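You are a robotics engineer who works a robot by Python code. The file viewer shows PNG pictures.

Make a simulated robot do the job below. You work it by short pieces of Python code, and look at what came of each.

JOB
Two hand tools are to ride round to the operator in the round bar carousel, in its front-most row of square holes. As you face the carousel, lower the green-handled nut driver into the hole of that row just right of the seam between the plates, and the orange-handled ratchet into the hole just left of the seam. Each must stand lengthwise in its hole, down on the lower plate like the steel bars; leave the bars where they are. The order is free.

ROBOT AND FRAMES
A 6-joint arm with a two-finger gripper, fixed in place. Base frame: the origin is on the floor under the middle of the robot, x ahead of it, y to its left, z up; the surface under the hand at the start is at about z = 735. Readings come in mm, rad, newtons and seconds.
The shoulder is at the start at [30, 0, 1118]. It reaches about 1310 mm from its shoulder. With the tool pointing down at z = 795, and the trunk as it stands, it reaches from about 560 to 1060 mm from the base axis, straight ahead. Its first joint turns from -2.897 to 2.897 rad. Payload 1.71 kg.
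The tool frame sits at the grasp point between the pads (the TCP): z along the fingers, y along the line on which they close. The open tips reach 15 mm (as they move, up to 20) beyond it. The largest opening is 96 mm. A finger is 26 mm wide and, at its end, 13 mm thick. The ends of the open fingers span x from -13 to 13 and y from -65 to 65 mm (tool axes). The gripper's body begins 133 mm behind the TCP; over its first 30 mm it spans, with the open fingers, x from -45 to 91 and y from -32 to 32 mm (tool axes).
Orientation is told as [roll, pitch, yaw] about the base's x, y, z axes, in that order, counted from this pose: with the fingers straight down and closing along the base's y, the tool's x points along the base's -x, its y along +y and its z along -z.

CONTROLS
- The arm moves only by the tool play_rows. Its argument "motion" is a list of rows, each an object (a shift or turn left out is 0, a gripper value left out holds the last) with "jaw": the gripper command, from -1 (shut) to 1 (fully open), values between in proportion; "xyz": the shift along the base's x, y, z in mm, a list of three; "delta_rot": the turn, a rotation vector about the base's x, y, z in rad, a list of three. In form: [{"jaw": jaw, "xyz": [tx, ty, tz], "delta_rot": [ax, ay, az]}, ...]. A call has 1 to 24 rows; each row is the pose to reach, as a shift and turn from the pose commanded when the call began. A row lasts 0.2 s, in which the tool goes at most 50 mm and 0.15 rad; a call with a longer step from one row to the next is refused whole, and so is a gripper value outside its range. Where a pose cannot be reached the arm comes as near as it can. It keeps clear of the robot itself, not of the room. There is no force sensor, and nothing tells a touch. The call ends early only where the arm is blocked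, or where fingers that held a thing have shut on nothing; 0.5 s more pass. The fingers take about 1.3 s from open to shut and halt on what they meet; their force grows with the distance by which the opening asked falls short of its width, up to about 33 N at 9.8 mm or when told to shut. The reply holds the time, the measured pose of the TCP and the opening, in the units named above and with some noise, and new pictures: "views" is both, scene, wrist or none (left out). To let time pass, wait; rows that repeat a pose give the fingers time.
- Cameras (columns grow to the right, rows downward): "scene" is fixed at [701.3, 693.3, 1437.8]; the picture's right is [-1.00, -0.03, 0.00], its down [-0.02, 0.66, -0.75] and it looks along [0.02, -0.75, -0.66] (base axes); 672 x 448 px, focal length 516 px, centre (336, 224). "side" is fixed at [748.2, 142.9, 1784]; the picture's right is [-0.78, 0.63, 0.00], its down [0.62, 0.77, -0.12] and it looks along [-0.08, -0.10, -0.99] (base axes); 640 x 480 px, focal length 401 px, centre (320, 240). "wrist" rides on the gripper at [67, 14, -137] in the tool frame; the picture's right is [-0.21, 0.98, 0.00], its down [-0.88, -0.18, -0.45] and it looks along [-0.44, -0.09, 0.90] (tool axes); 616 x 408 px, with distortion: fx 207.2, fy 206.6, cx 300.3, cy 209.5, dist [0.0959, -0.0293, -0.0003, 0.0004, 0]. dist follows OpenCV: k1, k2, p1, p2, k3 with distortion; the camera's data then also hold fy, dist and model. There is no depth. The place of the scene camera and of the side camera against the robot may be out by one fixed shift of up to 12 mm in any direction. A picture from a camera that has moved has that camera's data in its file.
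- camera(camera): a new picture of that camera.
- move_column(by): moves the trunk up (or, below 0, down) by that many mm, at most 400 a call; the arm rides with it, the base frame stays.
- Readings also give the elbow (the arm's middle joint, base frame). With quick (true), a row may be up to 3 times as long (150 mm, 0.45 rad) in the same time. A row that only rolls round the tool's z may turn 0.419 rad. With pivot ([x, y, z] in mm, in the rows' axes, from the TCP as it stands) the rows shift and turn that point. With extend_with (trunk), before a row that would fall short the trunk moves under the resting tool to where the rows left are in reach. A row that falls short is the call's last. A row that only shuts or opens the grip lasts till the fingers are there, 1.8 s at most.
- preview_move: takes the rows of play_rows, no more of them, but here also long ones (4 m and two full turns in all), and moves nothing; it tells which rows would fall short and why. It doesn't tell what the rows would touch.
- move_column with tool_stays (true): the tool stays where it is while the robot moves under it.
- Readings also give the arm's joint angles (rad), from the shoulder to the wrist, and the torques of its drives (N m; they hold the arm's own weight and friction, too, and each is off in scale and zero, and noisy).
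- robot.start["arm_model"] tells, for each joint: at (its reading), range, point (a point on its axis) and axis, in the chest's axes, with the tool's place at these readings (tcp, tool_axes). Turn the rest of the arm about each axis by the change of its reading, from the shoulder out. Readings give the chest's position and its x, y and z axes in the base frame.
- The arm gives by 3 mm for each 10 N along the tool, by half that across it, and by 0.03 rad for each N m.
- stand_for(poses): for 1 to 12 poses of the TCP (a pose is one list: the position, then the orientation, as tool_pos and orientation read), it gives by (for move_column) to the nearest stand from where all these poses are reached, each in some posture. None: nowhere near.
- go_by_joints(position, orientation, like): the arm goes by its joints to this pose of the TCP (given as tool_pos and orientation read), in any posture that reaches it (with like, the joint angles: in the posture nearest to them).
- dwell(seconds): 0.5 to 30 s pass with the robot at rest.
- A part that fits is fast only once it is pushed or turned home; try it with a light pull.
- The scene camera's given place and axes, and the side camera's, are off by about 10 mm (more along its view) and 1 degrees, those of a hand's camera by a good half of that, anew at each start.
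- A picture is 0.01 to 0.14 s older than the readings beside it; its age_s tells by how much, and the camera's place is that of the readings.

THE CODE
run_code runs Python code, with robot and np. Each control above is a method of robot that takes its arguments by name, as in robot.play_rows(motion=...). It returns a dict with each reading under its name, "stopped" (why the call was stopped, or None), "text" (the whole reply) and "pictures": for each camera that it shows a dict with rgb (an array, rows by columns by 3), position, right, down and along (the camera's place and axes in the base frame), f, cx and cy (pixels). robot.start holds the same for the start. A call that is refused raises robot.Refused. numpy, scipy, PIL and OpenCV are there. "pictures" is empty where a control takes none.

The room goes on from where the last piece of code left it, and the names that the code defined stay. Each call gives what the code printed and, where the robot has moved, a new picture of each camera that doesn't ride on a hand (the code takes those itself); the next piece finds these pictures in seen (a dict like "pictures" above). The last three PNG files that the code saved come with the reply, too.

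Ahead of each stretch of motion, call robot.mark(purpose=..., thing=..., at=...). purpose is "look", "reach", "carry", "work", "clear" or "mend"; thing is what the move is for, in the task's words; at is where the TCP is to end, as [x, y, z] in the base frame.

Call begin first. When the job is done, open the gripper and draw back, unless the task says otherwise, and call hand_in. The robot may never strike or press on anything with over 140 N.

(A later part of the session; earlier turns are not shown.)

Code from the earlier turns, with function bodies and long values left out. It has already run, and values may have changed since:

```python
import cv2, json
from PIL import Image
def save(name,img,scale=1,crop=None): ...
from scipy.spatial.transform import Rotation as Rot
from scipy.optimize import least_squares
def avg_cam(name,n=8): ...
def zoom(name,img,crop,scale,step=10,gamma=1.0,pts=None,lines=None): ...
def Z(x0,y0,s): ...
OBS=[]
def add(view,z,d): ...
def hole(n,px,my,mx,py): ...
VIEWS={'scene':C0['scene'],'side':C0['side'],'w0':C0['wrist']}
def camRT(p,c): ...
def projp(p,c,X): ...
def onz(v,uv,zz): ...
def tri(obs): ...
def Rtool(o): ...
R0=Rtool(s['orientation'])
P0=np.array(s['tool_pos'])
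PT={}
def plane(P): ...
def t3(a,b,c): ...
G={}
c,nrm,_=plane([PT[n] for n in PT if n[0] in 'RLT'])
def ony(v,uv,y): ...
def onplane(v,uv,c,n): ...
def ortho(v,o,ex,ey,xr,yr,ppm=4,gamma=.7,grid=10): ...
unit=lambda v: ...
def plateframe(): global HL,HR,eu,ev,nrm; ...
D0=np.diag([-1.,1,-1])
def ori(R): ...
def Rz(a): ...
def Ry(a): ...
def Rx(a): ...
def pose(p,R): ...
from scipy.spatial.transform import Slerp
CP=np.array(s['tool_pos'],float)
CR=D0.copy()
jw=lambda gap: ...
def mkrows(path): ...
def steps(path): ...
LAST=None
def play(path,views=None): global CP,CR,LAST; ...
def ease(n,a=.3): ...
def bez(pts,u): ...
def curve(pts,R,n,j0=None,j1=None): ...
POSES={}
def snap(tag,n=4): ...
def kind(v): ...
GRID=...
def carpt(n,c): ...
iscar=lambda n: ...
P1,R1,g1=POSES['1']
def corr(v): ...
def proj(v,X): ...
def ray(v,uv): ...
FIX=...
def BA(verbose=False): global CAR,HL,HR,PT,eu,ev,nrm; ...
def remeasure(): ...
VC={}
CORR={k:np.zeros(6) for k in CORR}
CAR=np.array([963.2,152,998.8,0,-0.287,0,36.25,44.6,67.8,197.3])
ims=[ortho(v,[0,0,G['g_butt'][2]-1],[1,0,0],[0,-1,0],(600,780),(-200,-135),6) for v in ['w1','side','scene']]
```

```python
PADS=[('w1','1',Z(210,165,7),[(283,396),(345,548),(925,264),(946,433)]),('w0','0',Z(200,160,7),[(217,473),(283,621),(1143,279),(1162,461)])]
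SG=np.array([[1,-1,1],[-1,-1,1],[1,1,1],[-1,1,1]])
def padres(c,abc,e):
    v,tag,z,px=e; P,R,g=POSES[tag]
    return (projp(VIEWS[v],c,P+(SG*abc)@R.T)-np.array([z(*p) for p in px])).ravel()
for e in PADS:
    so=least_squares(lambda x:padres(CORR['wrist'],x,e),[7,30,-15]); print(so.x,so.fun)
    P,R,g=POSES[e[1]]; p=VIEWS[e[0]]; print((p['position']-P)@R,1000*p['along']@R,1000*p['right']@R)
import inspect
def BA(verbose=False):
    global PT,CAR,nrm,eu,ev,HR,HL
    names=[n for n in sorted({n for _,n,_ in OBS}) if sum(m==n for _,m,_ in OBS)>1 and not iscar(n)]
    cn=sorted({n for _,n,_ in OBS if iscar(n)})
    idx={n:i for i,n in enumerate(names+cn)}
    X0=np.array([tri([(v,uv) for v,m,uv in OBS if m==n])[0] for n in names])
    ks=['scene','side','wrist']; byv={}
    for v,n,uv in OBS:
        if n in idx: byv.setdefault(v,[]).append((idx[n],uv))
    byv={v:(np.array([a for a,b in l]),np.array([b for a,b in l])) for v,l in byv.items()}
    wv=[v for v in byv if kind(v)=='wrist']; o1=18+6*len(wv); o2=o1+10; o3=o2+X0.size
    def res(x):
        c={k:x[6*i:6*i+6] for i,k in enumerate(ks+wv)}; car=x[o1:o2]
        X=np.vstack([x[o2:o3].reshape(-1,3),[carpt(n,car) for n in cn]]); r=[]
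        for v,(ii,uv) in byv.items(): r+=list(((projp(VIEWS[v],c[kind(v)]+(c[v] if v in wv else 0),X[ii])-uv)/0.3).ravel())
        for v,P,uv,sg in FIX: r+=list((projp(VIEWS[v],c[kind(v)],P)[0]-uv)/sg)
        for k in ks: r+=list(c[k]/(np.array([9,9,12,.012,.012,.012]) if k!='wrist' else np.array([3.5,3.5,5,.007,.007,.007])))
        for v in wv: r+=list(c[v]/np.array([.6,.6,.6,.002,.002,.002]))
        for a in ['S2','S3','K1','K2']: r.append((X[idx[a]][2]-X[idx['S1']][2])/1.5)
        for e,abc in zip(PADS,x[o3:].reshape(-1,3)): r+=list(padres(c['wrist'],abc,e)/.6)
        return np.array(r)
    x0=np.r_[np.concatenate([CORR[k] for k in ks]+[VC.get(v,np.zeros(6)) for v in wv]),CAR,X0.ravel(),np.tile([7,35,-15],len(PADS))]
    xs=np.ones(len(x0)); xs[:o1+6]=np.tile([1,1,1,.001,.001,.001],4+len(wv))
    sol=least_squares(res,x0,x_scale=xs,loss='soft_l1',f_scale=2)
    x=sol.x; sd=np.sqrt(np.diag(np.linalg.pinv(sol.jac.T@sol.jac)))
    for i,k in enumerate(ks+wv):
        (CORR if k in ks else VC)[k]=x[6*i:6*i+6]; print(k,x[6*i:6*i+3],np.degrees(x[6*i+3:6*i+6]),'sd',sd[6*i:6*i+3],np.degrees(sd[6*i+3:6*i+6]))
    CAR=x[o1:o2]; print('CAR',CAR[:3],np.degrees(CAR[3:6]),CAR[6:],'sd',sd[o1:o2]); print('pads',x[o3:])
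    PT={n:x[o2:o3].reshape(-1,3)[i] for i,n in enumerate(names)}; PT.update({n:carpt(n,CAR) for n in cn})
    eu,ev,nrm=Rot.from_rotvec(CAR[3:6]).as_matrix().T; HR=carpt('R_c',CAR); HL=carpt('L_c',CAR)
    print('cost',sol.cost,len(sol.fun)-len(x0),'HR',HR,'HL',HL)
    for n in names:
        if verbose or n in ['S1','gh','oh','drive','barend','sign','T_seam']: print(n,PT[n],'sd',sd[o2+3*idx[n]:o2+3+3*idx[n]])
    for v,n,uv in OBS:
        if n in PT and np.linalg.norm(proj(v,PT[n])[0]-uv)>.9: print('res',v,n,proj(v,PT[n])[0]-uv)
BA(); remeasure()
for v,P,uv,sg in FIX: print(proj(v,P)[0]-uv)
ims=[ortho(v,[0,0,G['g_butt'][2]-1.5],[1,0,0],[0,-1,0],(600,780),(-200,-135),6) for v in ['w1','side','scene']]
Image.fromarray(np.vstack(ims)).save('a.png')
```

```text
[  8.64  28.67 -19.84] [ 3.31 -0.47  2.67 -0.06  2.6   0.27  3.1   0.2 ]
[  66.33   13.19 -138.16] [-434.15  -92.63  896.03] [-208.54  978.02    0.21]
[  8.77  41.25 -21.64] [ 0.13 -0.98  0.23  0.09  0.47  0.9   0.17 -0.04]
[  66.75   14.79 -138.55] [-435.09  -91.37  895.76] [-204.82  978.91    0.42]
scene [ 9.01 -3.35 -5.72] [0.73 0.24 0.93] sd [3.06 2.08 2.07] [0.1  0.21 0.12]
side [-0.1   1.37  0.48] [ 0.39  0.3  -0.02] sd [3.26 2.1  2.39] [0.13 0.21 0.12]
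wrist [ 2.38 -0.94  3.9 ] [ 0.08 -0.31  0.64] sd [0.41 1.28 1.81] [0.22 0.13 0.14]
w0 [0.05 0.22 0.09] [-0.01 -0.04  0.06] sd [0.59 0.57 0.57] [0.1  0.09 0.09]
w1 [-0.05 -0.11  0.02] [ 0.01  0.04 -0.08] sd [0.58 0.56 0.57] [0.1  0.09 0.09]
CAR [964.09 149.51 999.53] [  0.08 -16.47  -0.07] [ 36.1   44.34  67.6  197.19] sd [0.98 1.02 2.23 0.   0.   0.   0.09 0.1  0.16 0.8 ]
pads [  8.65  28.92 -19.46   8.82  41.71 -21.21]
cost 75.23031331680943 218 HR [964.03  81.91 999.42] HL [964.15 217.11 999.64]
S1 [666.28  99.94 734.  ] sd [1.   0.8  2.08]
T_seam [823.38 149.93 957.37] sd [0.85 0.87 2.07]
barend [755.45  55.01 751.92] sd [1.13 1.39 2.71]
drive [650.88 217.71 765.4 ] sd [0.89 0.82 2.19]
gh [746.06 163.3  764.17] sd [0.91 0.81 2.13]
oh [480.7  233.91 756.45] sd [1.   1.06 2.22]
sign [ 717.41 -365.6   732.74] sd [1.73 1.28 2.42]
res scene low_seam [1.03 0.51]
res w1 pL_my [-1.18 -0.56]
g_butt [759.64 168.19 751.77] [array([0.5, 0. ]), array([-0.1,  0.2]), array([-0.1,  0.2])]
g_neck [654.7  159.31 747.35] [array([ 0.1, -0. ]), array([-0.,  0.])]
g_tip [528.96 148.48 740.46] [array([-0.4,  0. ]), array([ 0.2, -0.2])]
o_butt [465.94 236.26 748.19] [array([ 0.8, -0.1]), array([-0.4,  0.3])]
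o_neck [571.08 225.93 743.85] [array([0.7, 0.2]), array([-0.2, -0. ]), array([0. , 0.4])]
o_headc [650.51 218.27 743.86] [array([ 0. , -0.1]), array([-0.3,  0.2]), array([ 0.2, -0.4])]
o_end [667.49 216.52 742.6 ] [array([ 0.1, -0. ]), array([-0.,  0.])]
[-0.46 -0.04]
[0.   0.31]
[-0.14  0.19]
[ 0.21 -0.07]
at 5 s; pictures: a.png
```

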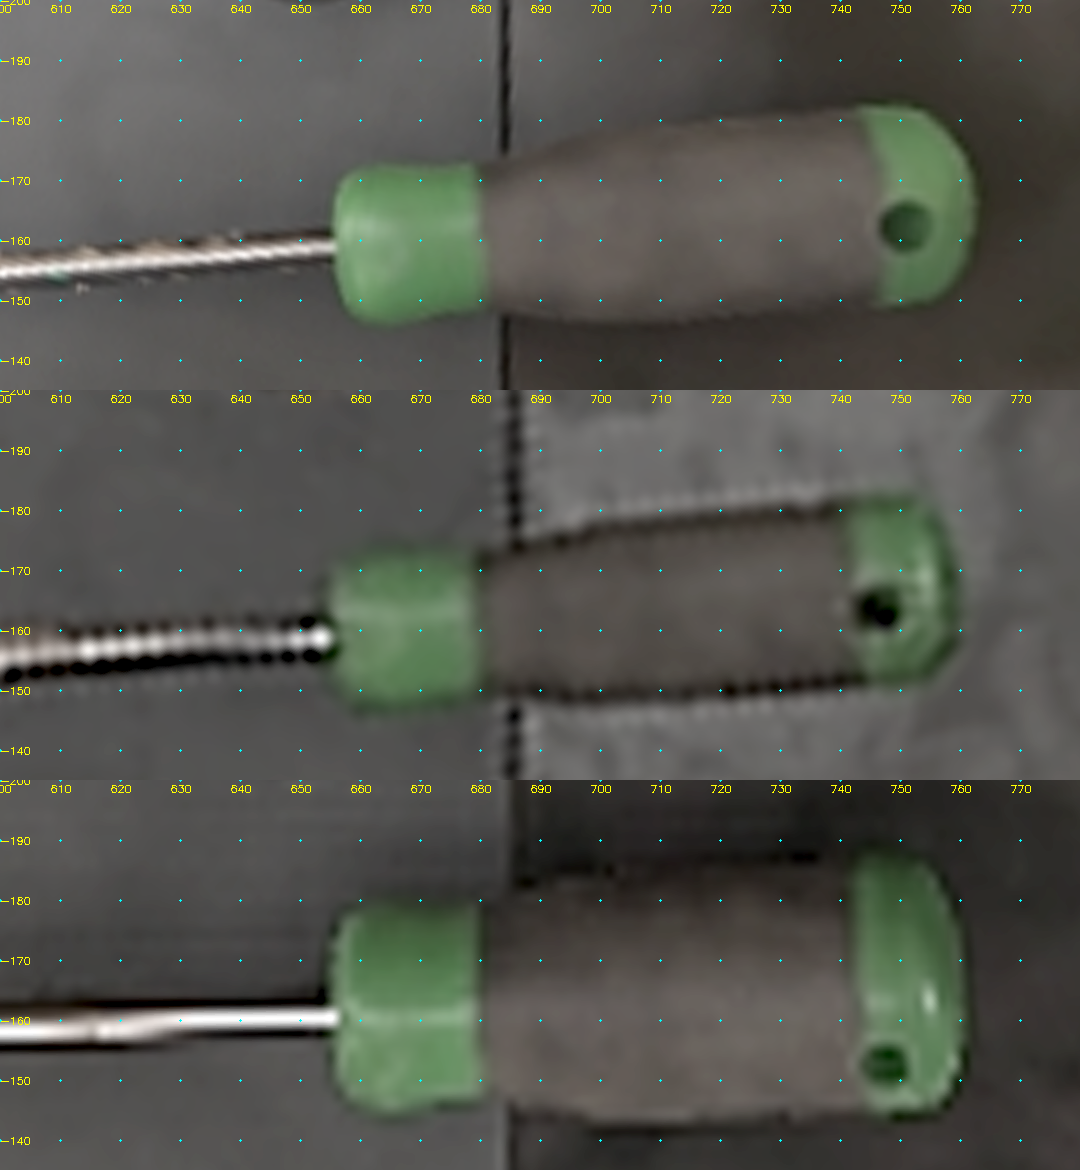

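```python
OFF=np.array([-.7,.3,2.0])
gb=np.array([759.7,167.7,751.3]); gt=np.array([528.8,148.5,740.5]); tg=unit(gt-gb)
Rg=Rz(4.8)@Ry(5)@D0
Pg=gb+13.5*tg-8*Rg[:,2]; print(Pg,Rg[:,2])
path=curve([(738,167,815),Pg-OFF+[-1,0,30],Pg-OFF],Rg,9,jw(64),jw(54))
print(steps(path)[0].max(),robot.preview_move(motion=mkrows(path))['text'])
robot.mark(purpose='reach',thing='green-handled nut driver',at=[float(x) for x in Pg])
r=play(path); snap('2')
zoom('a.png',VIEWS['w2']['rgb'],(150,20,450,280),4,20,.8); zoom('b.png',VIEWS['sc2']['rgb'],(230,160,400,380),5,20,.7)
```

```text
[746.96 166.64 758.64] [-0.09 -0.01 -1.  ]
15.189548192716769 every row is in reach
clock: 7.7
tool_pos: [746.1, 166.1, 759.4]
orientation: [0.002, 0.085, 0.083]
finger_gap: 53.5
joint angles: [-0.229, 0.932, 0.0, 2.595, 0.01, 1.639, 0.147]
joint torques: [-0.77, -42.42, 1.21, -11.36, 0.14, -0.09, -0.22]
elbow: [420.3, 90.0, 1415.3]
joints allow a turn about the tool's z of: [2.793, -3.142]
trunk travel left (down, up): [-285.0, 105.0]
chest position: [18.7, 0.9, 1117.9]
chest axes: [[0.9999, -0.0001, -0.0159], [0.0001, 1.0, 0.0], [0.0159, 0.0, 0.9999]]
err [-1.56 -0.24  2.76] [ 0.12 -0.12 -0.05]
at 8 s; pictures: scene, side, a.png, b.png
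```

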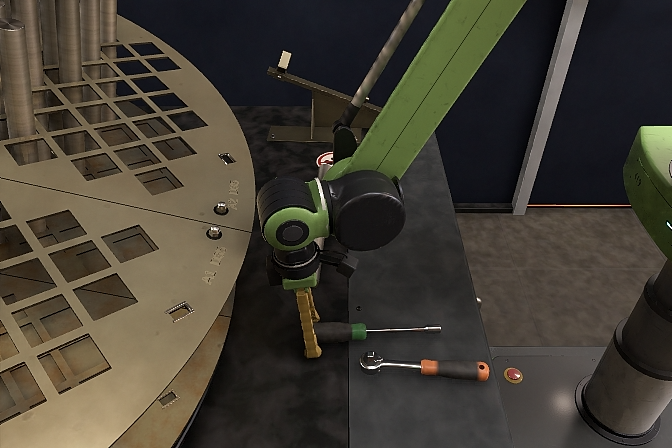

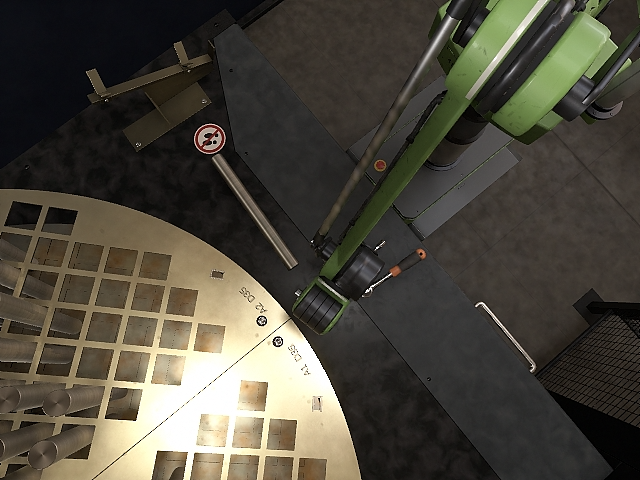

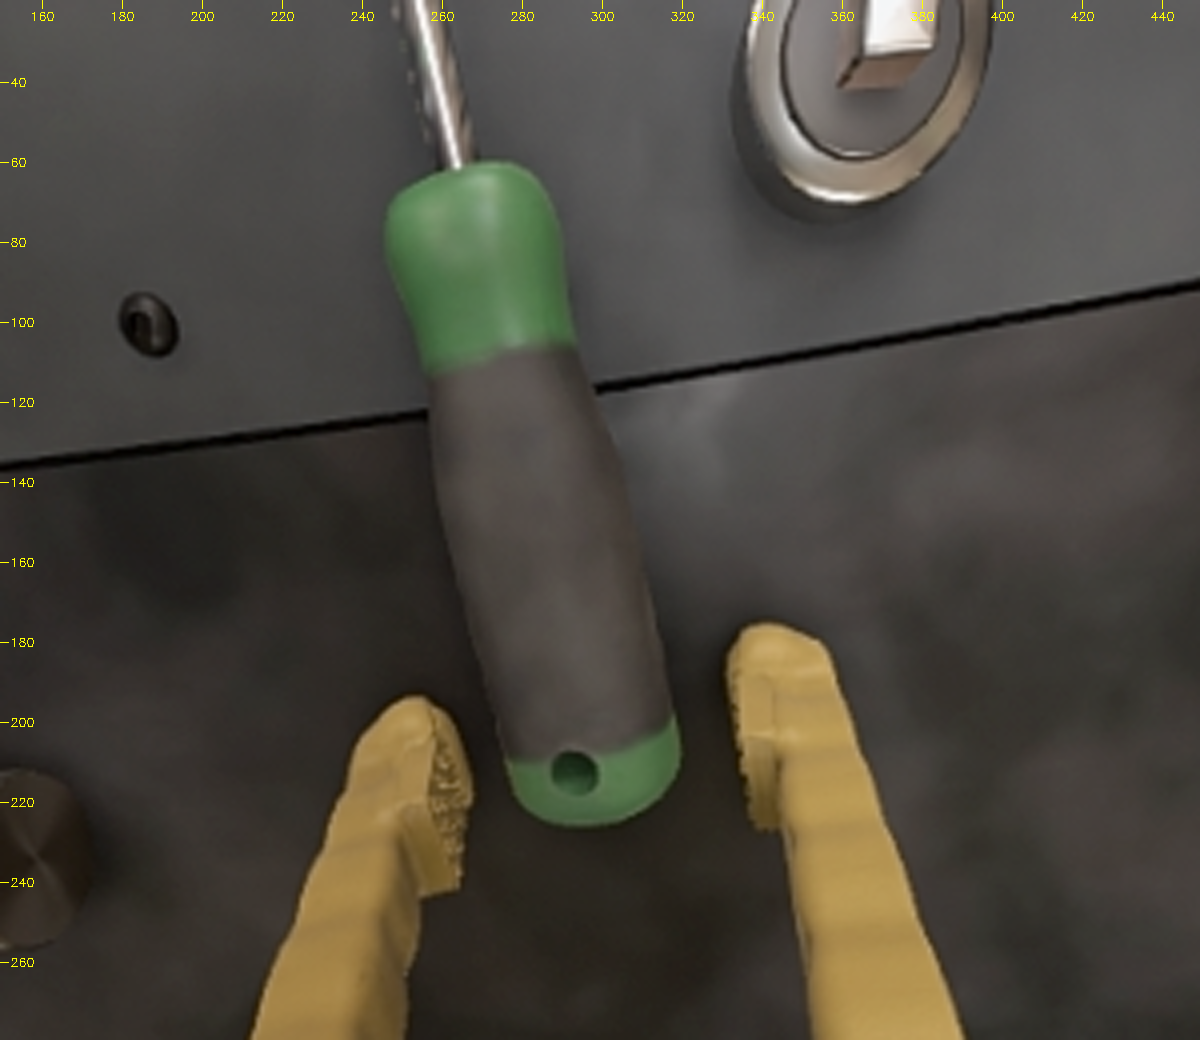

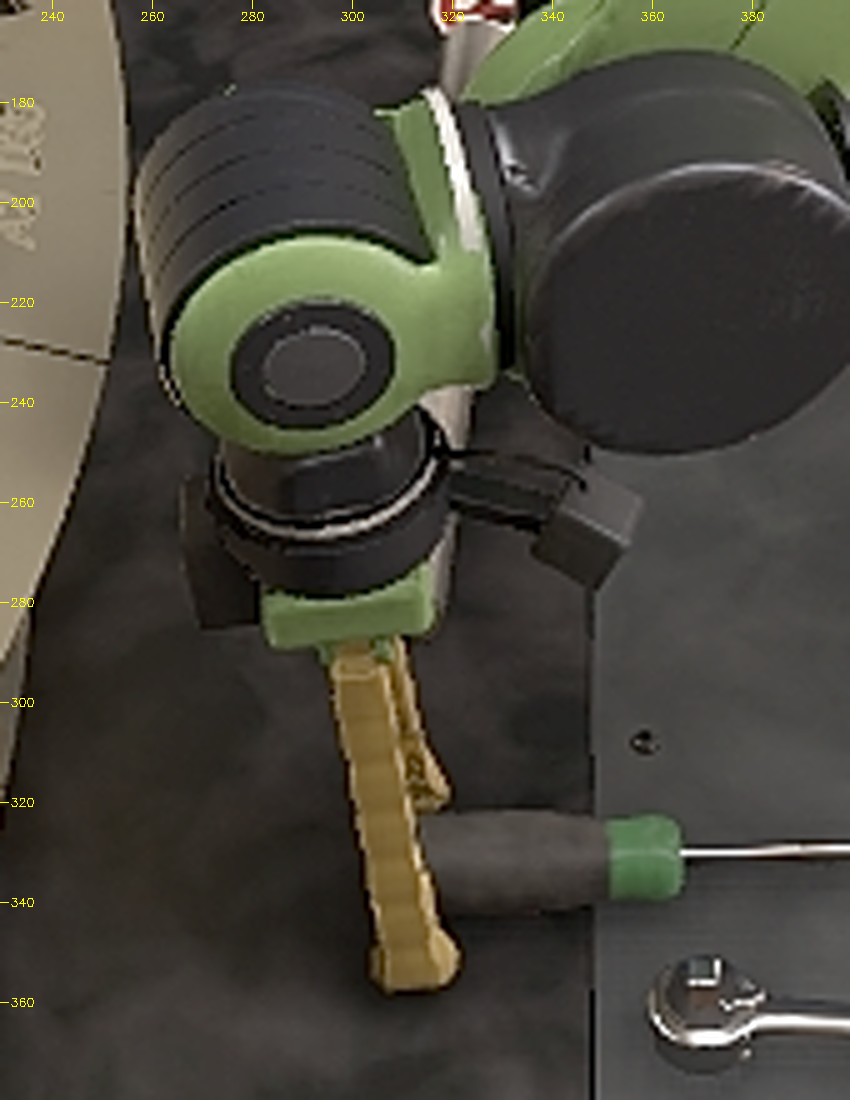

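```python
add('w2',Z(150,20,4),dict(S1=(149,324),gh=(575,772),barend=(37,858)))
PADS.append(('w2','2',Z(150,20,4),[(423,803),(459,889),(744,739),(757,829)]))
def toolcam():
    ps=[];Rs=[]
    for t,(P,R,g) in POSES.items():
        p=VIEWS['w'+t]; Rc,tc=camRT(p,np.zeros(6)); ps.append((tc-P)@R); Rs.append(R.T@Rc)
    Rm=Rot.from_matrix(Rs).mean().as_matrix(); print(np.array(ps))
    q={k:v for k,v in VIEWS['w0'].items()}; q.update(position=np.array([66.8,14,-137.4]),right=Rm[:,0],down=Rm[:,1],along=Rm[:,2]); return q
TC=toolcam()
def padres(c,abc,e):
    v,tag,z,px=e
    return (projp(TC,c,SG*abc)-np.array([z(*p) for p in px])).ravel()
P2,R2,_=POSES['2']
FIX.append(('scene',P2+R2@np.array([0,40.5,15.5]),np.array(Z(230,160,5)(411,988)),np.array([.6,1.8])))
BA(); remeasure()
print('butt in tool',(G['g_butt']-P2)@R2,'hole',(PT['gh']-P2)@R2)
VIEWS['wT']={**TC,'rgb':VIEWS['w2']['rgb']}
Image.fromarray(ortho('wT',[0,0,8],[1,0,0],[0,1,0],(-30,130),(-50,50),7)).save('a.png')
save('b.png',VIEWS['w2']['rgb'],2)
```

```text
[[  66.33   13.19 -138.16]
 [  66.75   14.79 -138.55]
 [  66.63   14.87 -136.71]]
scene [ 7.47 -4.07 -6.29] [0.69 0.38 0.81] sd [2.87 1.95 1.82] [0.09 0.19 0.1 ]
side [-1.99  2.55 -0.14] [ 0.48  0.46 -0.01] sd [3.01 1.94 2.22] [0.12 0.19 0.12]
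wrist [ 2.53 -0.31  3.12] [ 0.25 -0.33  0.68] sd [0.33 1.09 1.72] [0.2  0.12 0.13]
w0 [0.06 0.23 0.17] [-0.01 -0.05  0.04] sd [0.58 0.57 0.58] [0.1  0.09 0.08]
w1 [-0.   -0.43  0.11] [ 0.06  0.05 -0.1 ] sd [0.47 0.52 0.49] [0.1  0.09 0.08]
w2 [-0.16  0.16 -0.24] [-0.03 -0.05  0.03] sd [0.49 0.51 0.52] [0.11 0.11 0.1 ]
CAR [964.04 149.56 999.21] [  0.11 -16.3   -0.1 ] [ 36.11  44.34  67.61 197.28] sd [0.88 0.86 2.07 0.   0.   0.   0.09 0.09 0.15 0.78]
pads [  8.72  29.24 -18.48   8.8   41.49 -21.04   8.41  25.49 -18.67]
cost 64.30032544954183 231 HR [963.94  81.95 999.07] HL [964.13 217.17 999.36]
S1 [665.29 100.19 734.54] sd [0.79 0.6  1.92]
T_seam [823.18 150.07 957.47] sd [0.78 0.7  1.94]
barend [754.91  54.95 751.32] sd [0.96 1.21 2.36]
drive [650.08 218.08 766.09] sd [0.72 0.62 2.04]
gh [745.24 163.53 764.47] sd [0.73 0.54 1.97]
oh [479.86 234.32 757.58] sd [0.81 0.89 2.03]
sign [ 716.25 -365.43  732.8 ] sd [1.56 1.19 2.28]
res scene low_seam [1.01 0.51]
res w1 pL_my [-1.17 -0.56]
g_butt [758.81 168.46 752.03] [array([0.5, 0. ]), array([-0.1,  0.2]), array([-0.1,  0.2])]
g_neck [653.84 159.64 747.93] [array([ 0.1, -0. ]), array([-0.,  0.])]
g_tip [528.04 148.87 741.42] [array([-0.4,  0. ]), array([ 0.2, -0.2])]
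o_butt [465.08 236.7  749.4 ] [array([ 0.8, -0.1]), array([-0.4,  0.3])]
o_neck [570.22 226.31 744.7 ] [array([0.7, 0.2]), array([-0.2, -0. ]), array([0. , 0.4])]
o_headc [649.66 218.61 744.47] [array([ 0. , -0.1]), array([-0.3,  0.2]), array([ 0.2, -0.4])]
o_end [666.64 216.85 743.17] [array([ 0.1, -0. ]), array([-0.,  0.])]
butt in tool [-13.44   1.29   6.26] hole [ 1.49 -2.48 -4.96]
at 8 s; pictures: a.png, b.png
```

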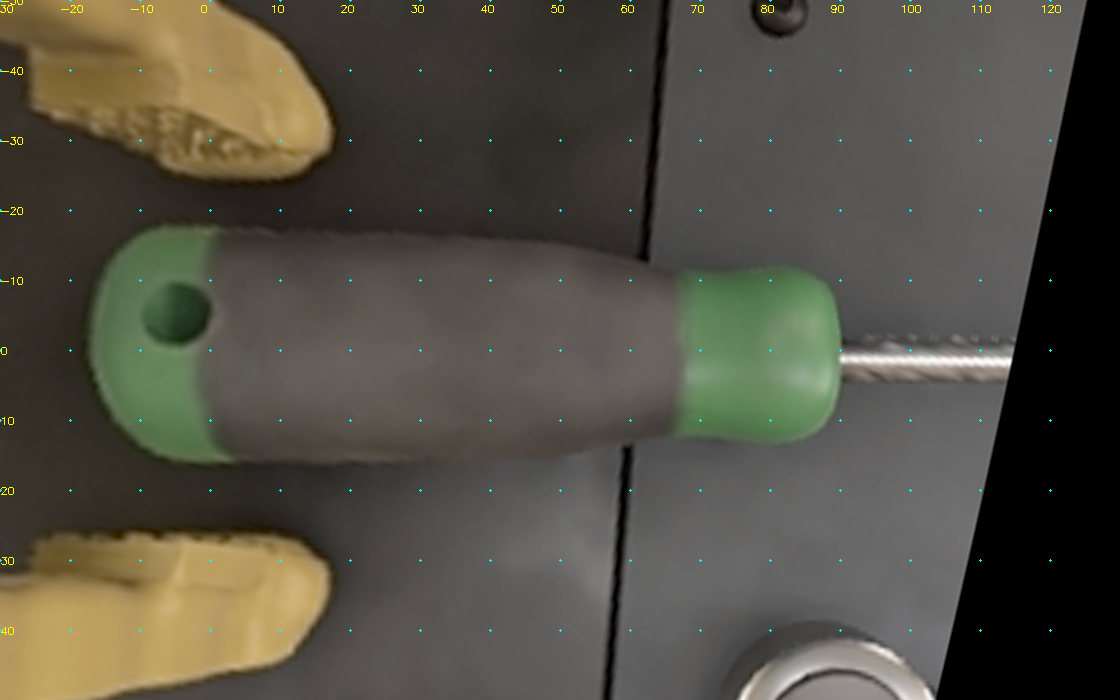

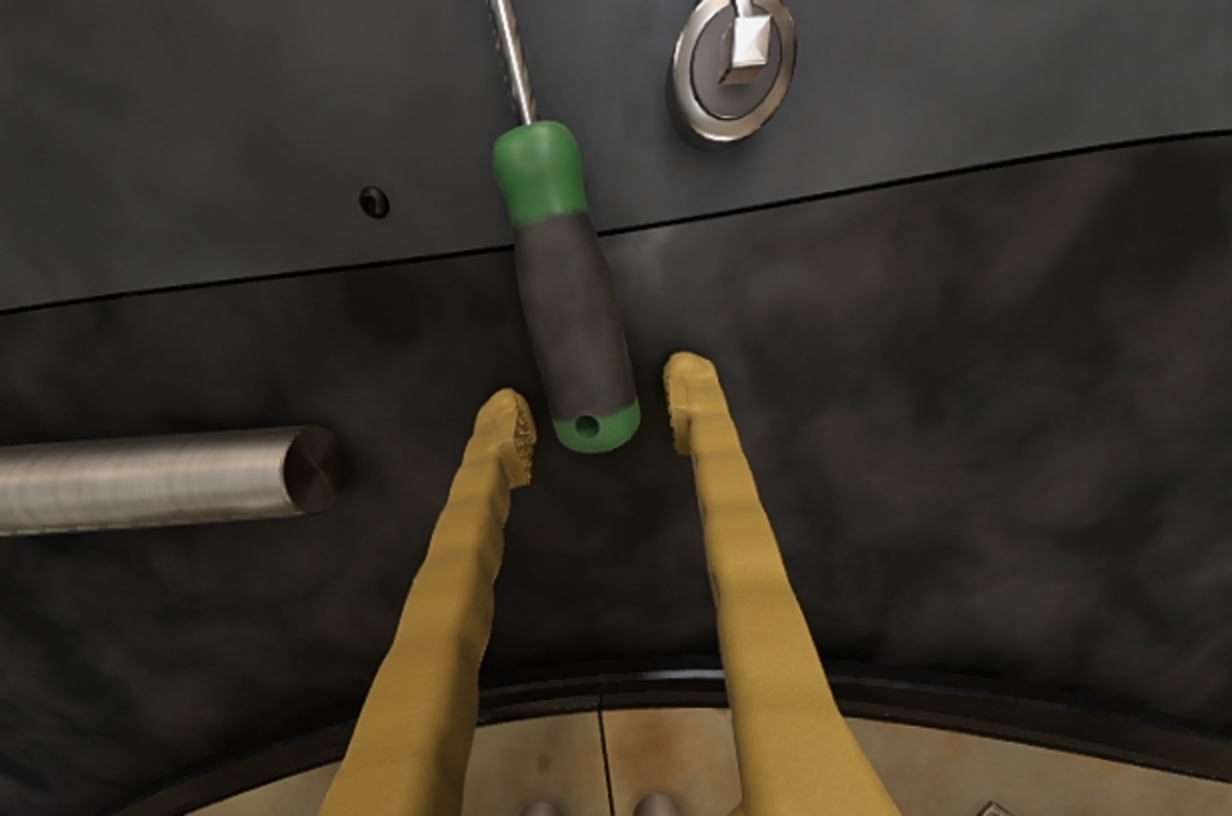

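```python
robot.mark(purpose='reach',thing='green-handled nut driver',at=[float(x) for x in Pg])
r=play([(CP,CR,-1)]); snap('3')
VIEWS['wT']={**TC,'rgb':VIEWS['w3']['rgb']}
Image.fromarray(ortho('wT',[0,0,8],[1,0,0],[0,1,0],(-30,130),(-50,50),7)).save('a.png')
P3,R3,_=POSES['3']
Pm=(P2+P3)/2
tipT=(G['g_tip']-Pm)@Rg; buttT=(G['g_butt']-Pm)@Rg; print(tipT,buttT)
OFF=np.array([-1.1,0,2.4])
Rin=Ry(-5.3)@Rz(14)@Ry(-90)@D0
tw=Rin@unit(tipT-buttT); print('tool dir in plate',tw@eu,tw@ev,tw@nrm)
want=unit(-nrm-np.tan(np.radians(3.4))*eu)
Rin=Rot.align_vectors([want],[tw])[0].as_matrix()@Rin
Ppre=HR-4*eu+28*nrm-Rin@tipT; print(Ppre,Rin[:,2])
def wristq(p,R):
    W=p-252*R[:,2]; ph=np.arctan2(W[1]-1,W[0]-33); zz=Rot.from_euler('z',-ph).apply(R[:,2])
    return np.array([np.hypot(W[0]-33,W[1]-1),W[2],np.degrees(np.arctan2(zz[1],-zz[2])),np.degrees(np.arccos(zz[0]))])
sl=Slerp([0,1],Rot.from_matrix([CR,Rin]))
path=[]
for u in ease(24,.25):
    p=bez([CP,(738,162,930),(700,80,1262),Ppre-OFF],u); R=sl(min(1,np.sin(u*np.pi/2)*.45+.55*u)).as_matrix(); path.append((p,R,-1))
    print(p,p+R@tipT,wristq(p,R))
print(steps(path),robot.preview_move(motion=mkrows(path))['text'])
```

```text
clock: 8.9
tool_pos: [746.3, 166.0, 759.2]
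orientation: [0.001, 0.087, 0.084]
finger_gap: 26.3
joint angles: [-0.229, 0.934, 0.0, 2.595, 0.012, 1.641, 0.145]
joint torques: [-1.4, -42.52, 1.06, -10.67, 0.14, 0.0, -0.35]
elbow: [418.8, 90.2, 1416.2]
joints allow a turn about the tool's z of: [2.793, -3.142]
trunk travel left (down, up): [-285.0, 105.0]
chest position: [18.6, 0.9, 1117.9]
chest axes: [[0.9999, -0.0001, -0.0159], [0.0001, 1.0, -0.0001], [0.0159, 0.0001, 0.9999]]
err [-1.36 -0.34  2.56] [ 0.06 -0.01  0.01]
[216.44   1.13  36.88] [-13.36   1.35   6.13]
tool dir in plate -0.06262956732102028 0.02935514128861083 -0.9976050385684241
[ 896.15   78.33 1237.06] [0.97 0.24 0.09]
[747.52 166.28 759.06] [529.57 148.92 738.96] [ 752.59 1010.31    0.64   94.37]
[747.09 166.02 766.43] [529.9  148.17 739.69] [ 744.48 1018.16    0.49   92.63]
[746.32 165.41 779.1 ] [530.83 146.8  741.35] [ 730.85 1031.09    0.23   89.73]
[745.15 164.16 797.57] [532.97 144.64 744.59] [ 711.64 1048.85   -0.1    85.68]
[743.57 161.96 822.41] [537.19 141.52 750.33] [ 686.95 1070.94   -0.5    80.49]
[741.69 158.43 854.14] [544.61 137.27 759.7 ] [ 657.31 1096.58   -0.91   74.19]
[739.91 153.68 890.03] [555.52 132.22 772.78] [ 626.34 1122.62   -1.22   67.4 ]
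[738.7  148.13 926.73] [569.31 126.89 788.66] [ 597.57 1146.45   -1.32   60.71]
[738.31 141.97 963.7 ] [585.82 121.41 807.08] [ 571.7  1167.94   -1.13   54.16]
[ 739.03  135.33 1000.41] [604.89 115.89 827.68] [ 549.36 1187.02   -0.53   47.78]
[ 741.13  128.4  1036.32] [626.34 110.43 850.02] [ 531.08 1203.66    0.63   41.61]
[ 744.86  121.33 1070.91] [650.   105.15 873.57] [ 517.29 1217.83    2.56   35.7 ]
[ 750.52  114.29 1103.65] [675.71 100.13 897.71] [ 508.32 1229.49    5.57   30.12]
[ 758.35  107.43 1133.99] [703.37  95.48 921.76] [ 504.37 1238.57   10.08   24.93]
[ 768.65  100.92 1161.41] [732.91  91.29 944.99] [ 505.57 1244.95   16.78   20.26]
[ 781.68   94.93 1185.37] [764.34  87.65 966.61] [ 511.98 1248.47   26.66   16.27]
[ 797.71   89.61 1205.34] [797.7   84.69 985.83] [ 523.57 1248.9    40.87   13.21]
[ 817.01   85.13 1220.78] [ 833.09   82.51 1001.83] [ 540.31 1245.94   59.66   11.4 ]
[ 837.8    81.89 1230.52] [ 867.46   81.3  1012.97] [ 560.1  1239.96   78.64   10.97]
[ 857.18   79.96 1235.03] [ 897.07   80.94 1019.13] [ 579.43 1232.52   92.89   11.4 ]
[ 873.8    78.94 1236.25] [ 921.09   81.1  1021.85] [ 596.4  1225.02  102.31   12.06]
[ 886.53   78.5  1235.81] [ 938.81   81.46 1022.59] [ 609.55 1218.69  108.08   12.65]
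[ 894.52   78.36 1235.02] [ 949.68   81.79 1022.53] [ 617.86 1214.48  111.18   13.04]
[ 897.25   78.33 1234.66] [ 953.34   81.91 1022.42] [ 620.69 1213.    112.16   13.17]
(array([ 2.42,  7.39, 12.71, 18.55, 24.99, 31.99, 36.25, 37.13, 37.48, 37.31, 36.64, 35.5 , 33.96, 32.08, 30.  , 27.92, 26.15, 25.12, 23.19, 19.99, 16.69,
       12.75,  8.03,  2.75]), array([0.01, 0.03, 0.05, 0.07, 0.09, 0.11, 0.12, 0.12, 0.11, 0.11, 0.11, 0.1 , 0.1 , 0.1 , 0.09, 0.09, 0.08, 0.07, 0.06, 0.05, 0.03, 0.02, 0.01, 0.  ])) every row is in reach
at 9 s; pictures: scene, side, a.png
```

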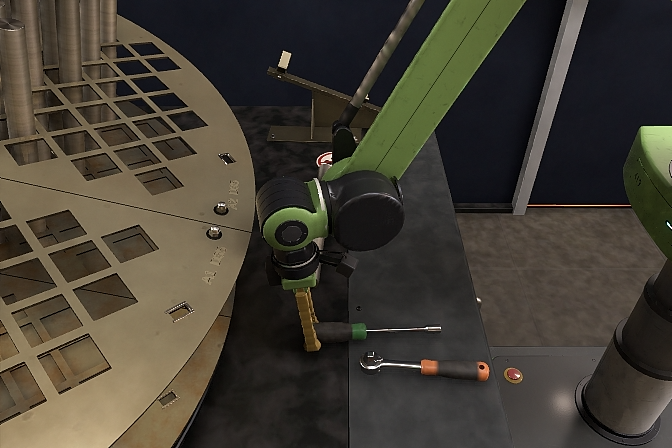

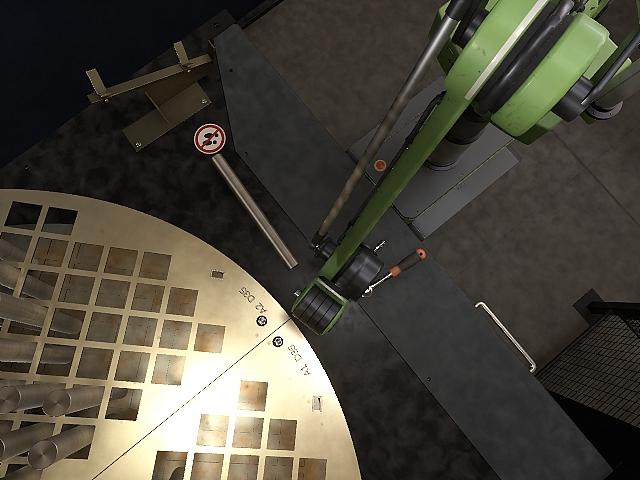

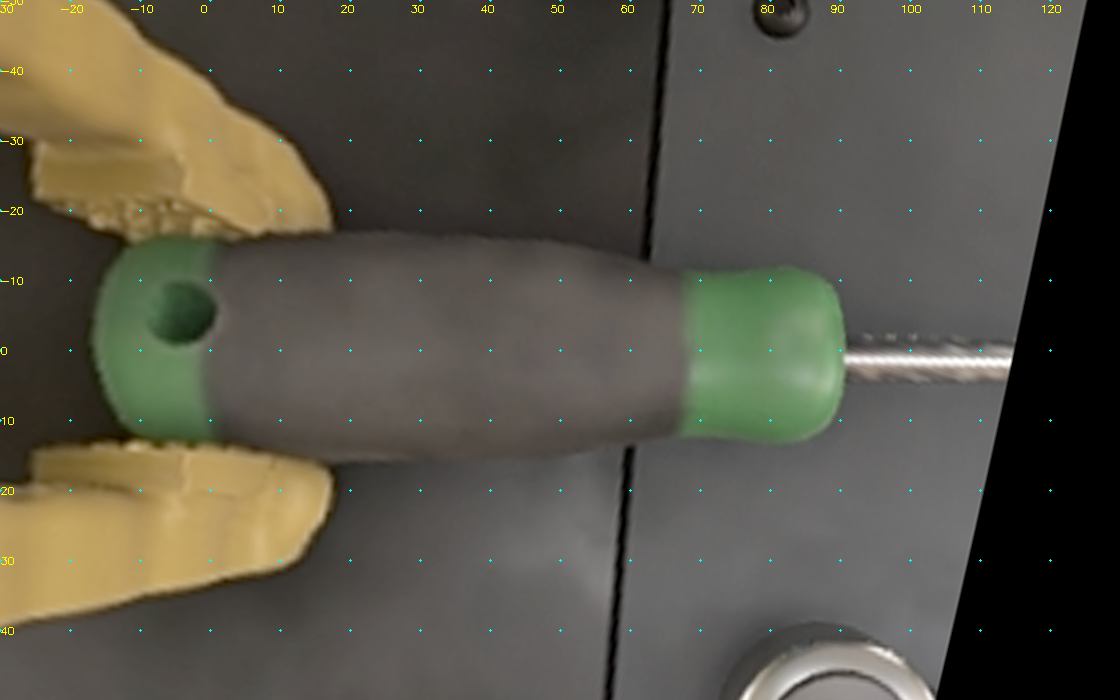

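```python
path=[]
for u in ease(24,.25):
    u2=max(0,(u-.015)/.985)
    p=bez([CP,(736,163,930),(700,80,1262),Ppre-OFF],u); R=sl(min(1,np.sin(u2*np.pi/2)*.45+.55*u2)).as_matrix(); path.append((p,R,-1))
print([a.max() for a in steps(path)],robot.preview_move(motion=mkrows(path))['text'])
robot.mark(purpose='carry',thing='green-handled nut driver',at=[float(x) for x in HR+18*nrm-15*eu])
r=play(path); snap('4')
VIEWS['wT']={**TC,'rgb':VIEWS['w4']['rgb']}
Image.fromarray(ortho('wT',[0,0,8],[1,0,0],[0,1,0],(-30,130),(-50,50),7)).save('a.png')
save('b.png',VIEWS['w4']['rgb'],2)
P4,R4,_=POSES['4']
zoom('c.png',VIEWS['sc4']['rgb'],(80,0,300,220),5,20,.8,pts=proj('sc4',[P4+R4@tipT,HR]))
```

```text
[np.float64(37.48030484481242), np.float64(0.12144368560888504)] every row is in reach
clock: 11.3
tool_pos: [736.5, 138.0, 985.8]
orientation: [0.015, -0.659, 0.151]
finger_gap: 0.0
joint angles: [-0.206, 0.4, 0.0, 2.555, -0.028, 0.897, 0.059]
joint torques: [-1.47, -28.57, 1.08, -12.24, 0.12, -0.99, -0.22]
elbow: [216.9, 41.2, 1581.2]
joints allow a turn about the tool's z of: [2.967, -2.967]
trunk travel left (down, up): [-285.0, 105.0]
chest position: [18.8, 0.9, 1117.9]
chest axes: [[0.9999, 0.0, -0.0161], [0.0, 1.0, 0.0], [0.0161, 0.0, 0.9999]]
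stopped in row 10: the held thing left the tool; the commanded pose is now the measured one
STOPPED stopped in row 10: the held thing left the tool; the commanded pose is now the measured one
err [-11.16 -28.34 229.16] [  5.85 -42.37   3.92]
at 12 s; pictures: scene, side, a.png, b.png, c.png
```

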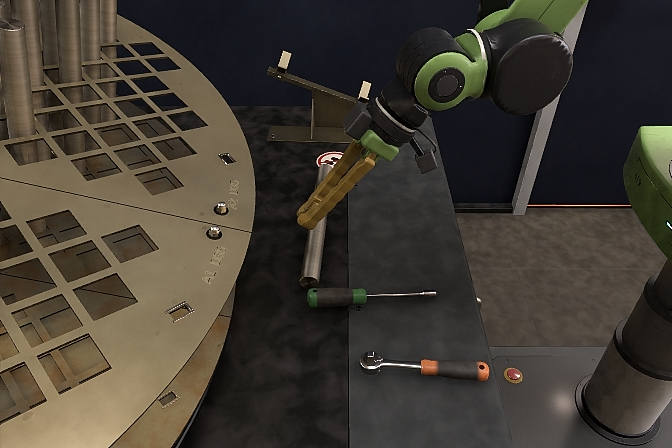

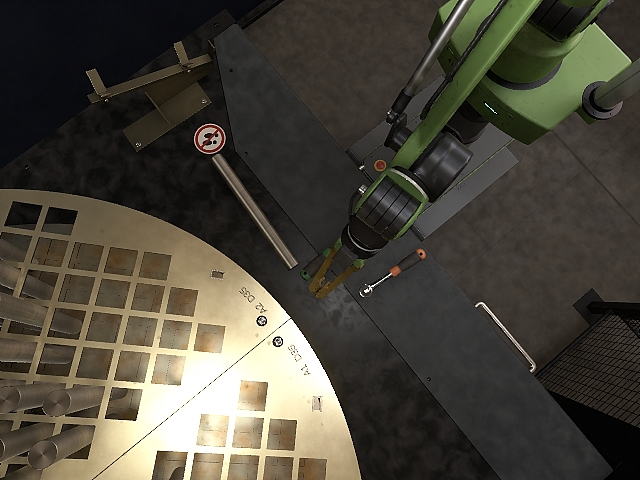

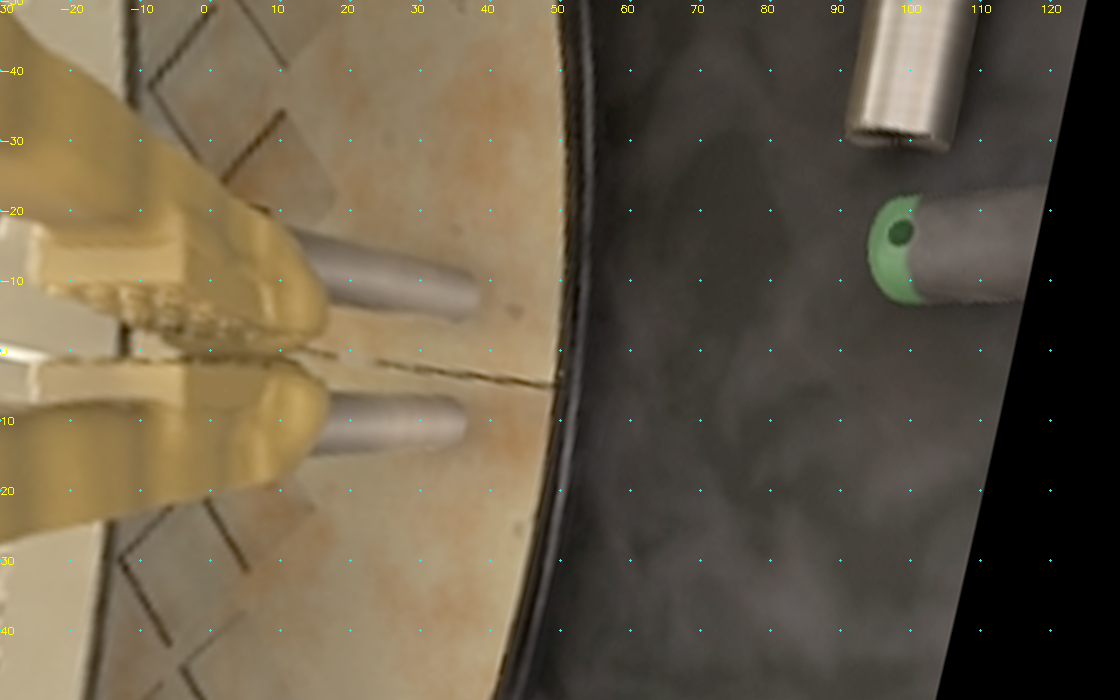

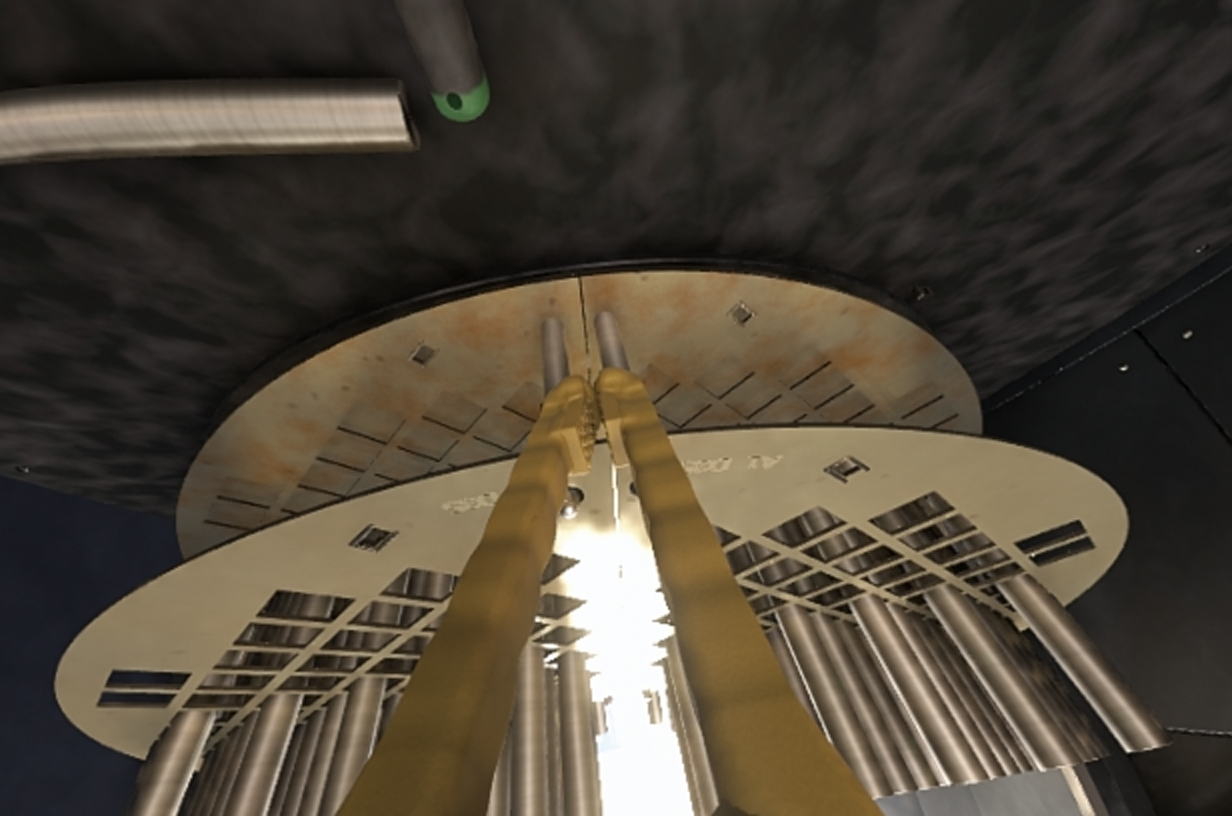

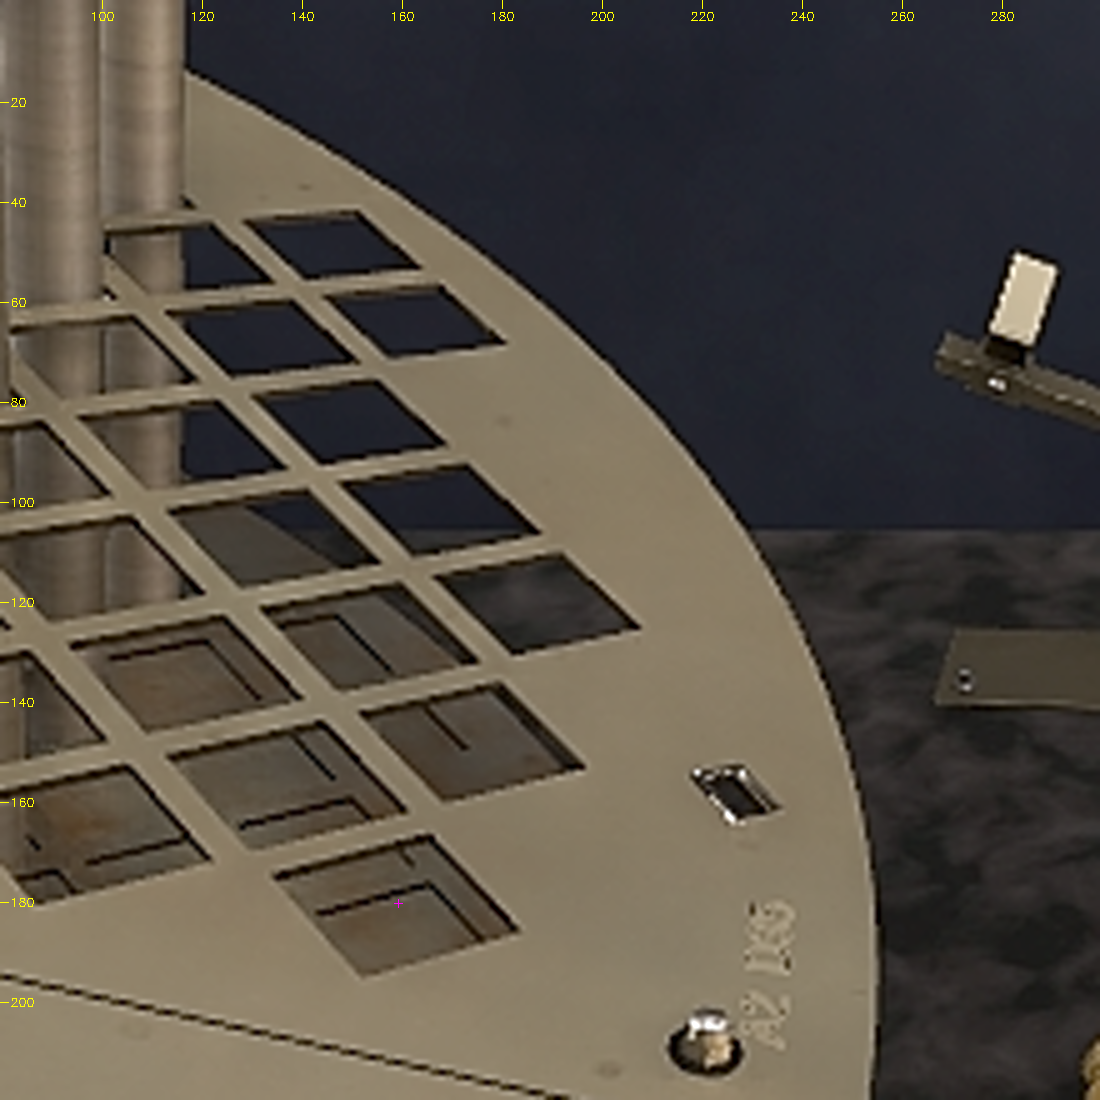

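```python
CP=np.array(LAST['tool_pos'],float); CR=Rtool(LAST['orientation'])
zoom('a.png',VIEWS['sc4']['rgb'],(290,260,500,400),6,20,0.7)
zoom('b.png',VIEWS['si4']['rgb'],(275,225,410,315),9,10,0.7)
zoom('c.png',VIEWS['w4']['rgb'],(160,0,290,90),9,10,0.7)
d=np.abs(VIEWS['sc4']['rgb'].astype(int)-VIEWS['scene']['rgb']).max(2); print(d[240:285,298:330].mean(),d[345:385,355:495].mean())
d=np.abs(VIEWS['si4']['rgb'].astype(int)-VIEWS['side']['rgb']).max(2); print(d[150:262,205:295].mean(),d[150:262,205:295].max())
```

```text
4.210416666666666 1.6835714285714285
1.9339285714285714 18
at 12 s; pictures: a.png, b.png, c.png
```

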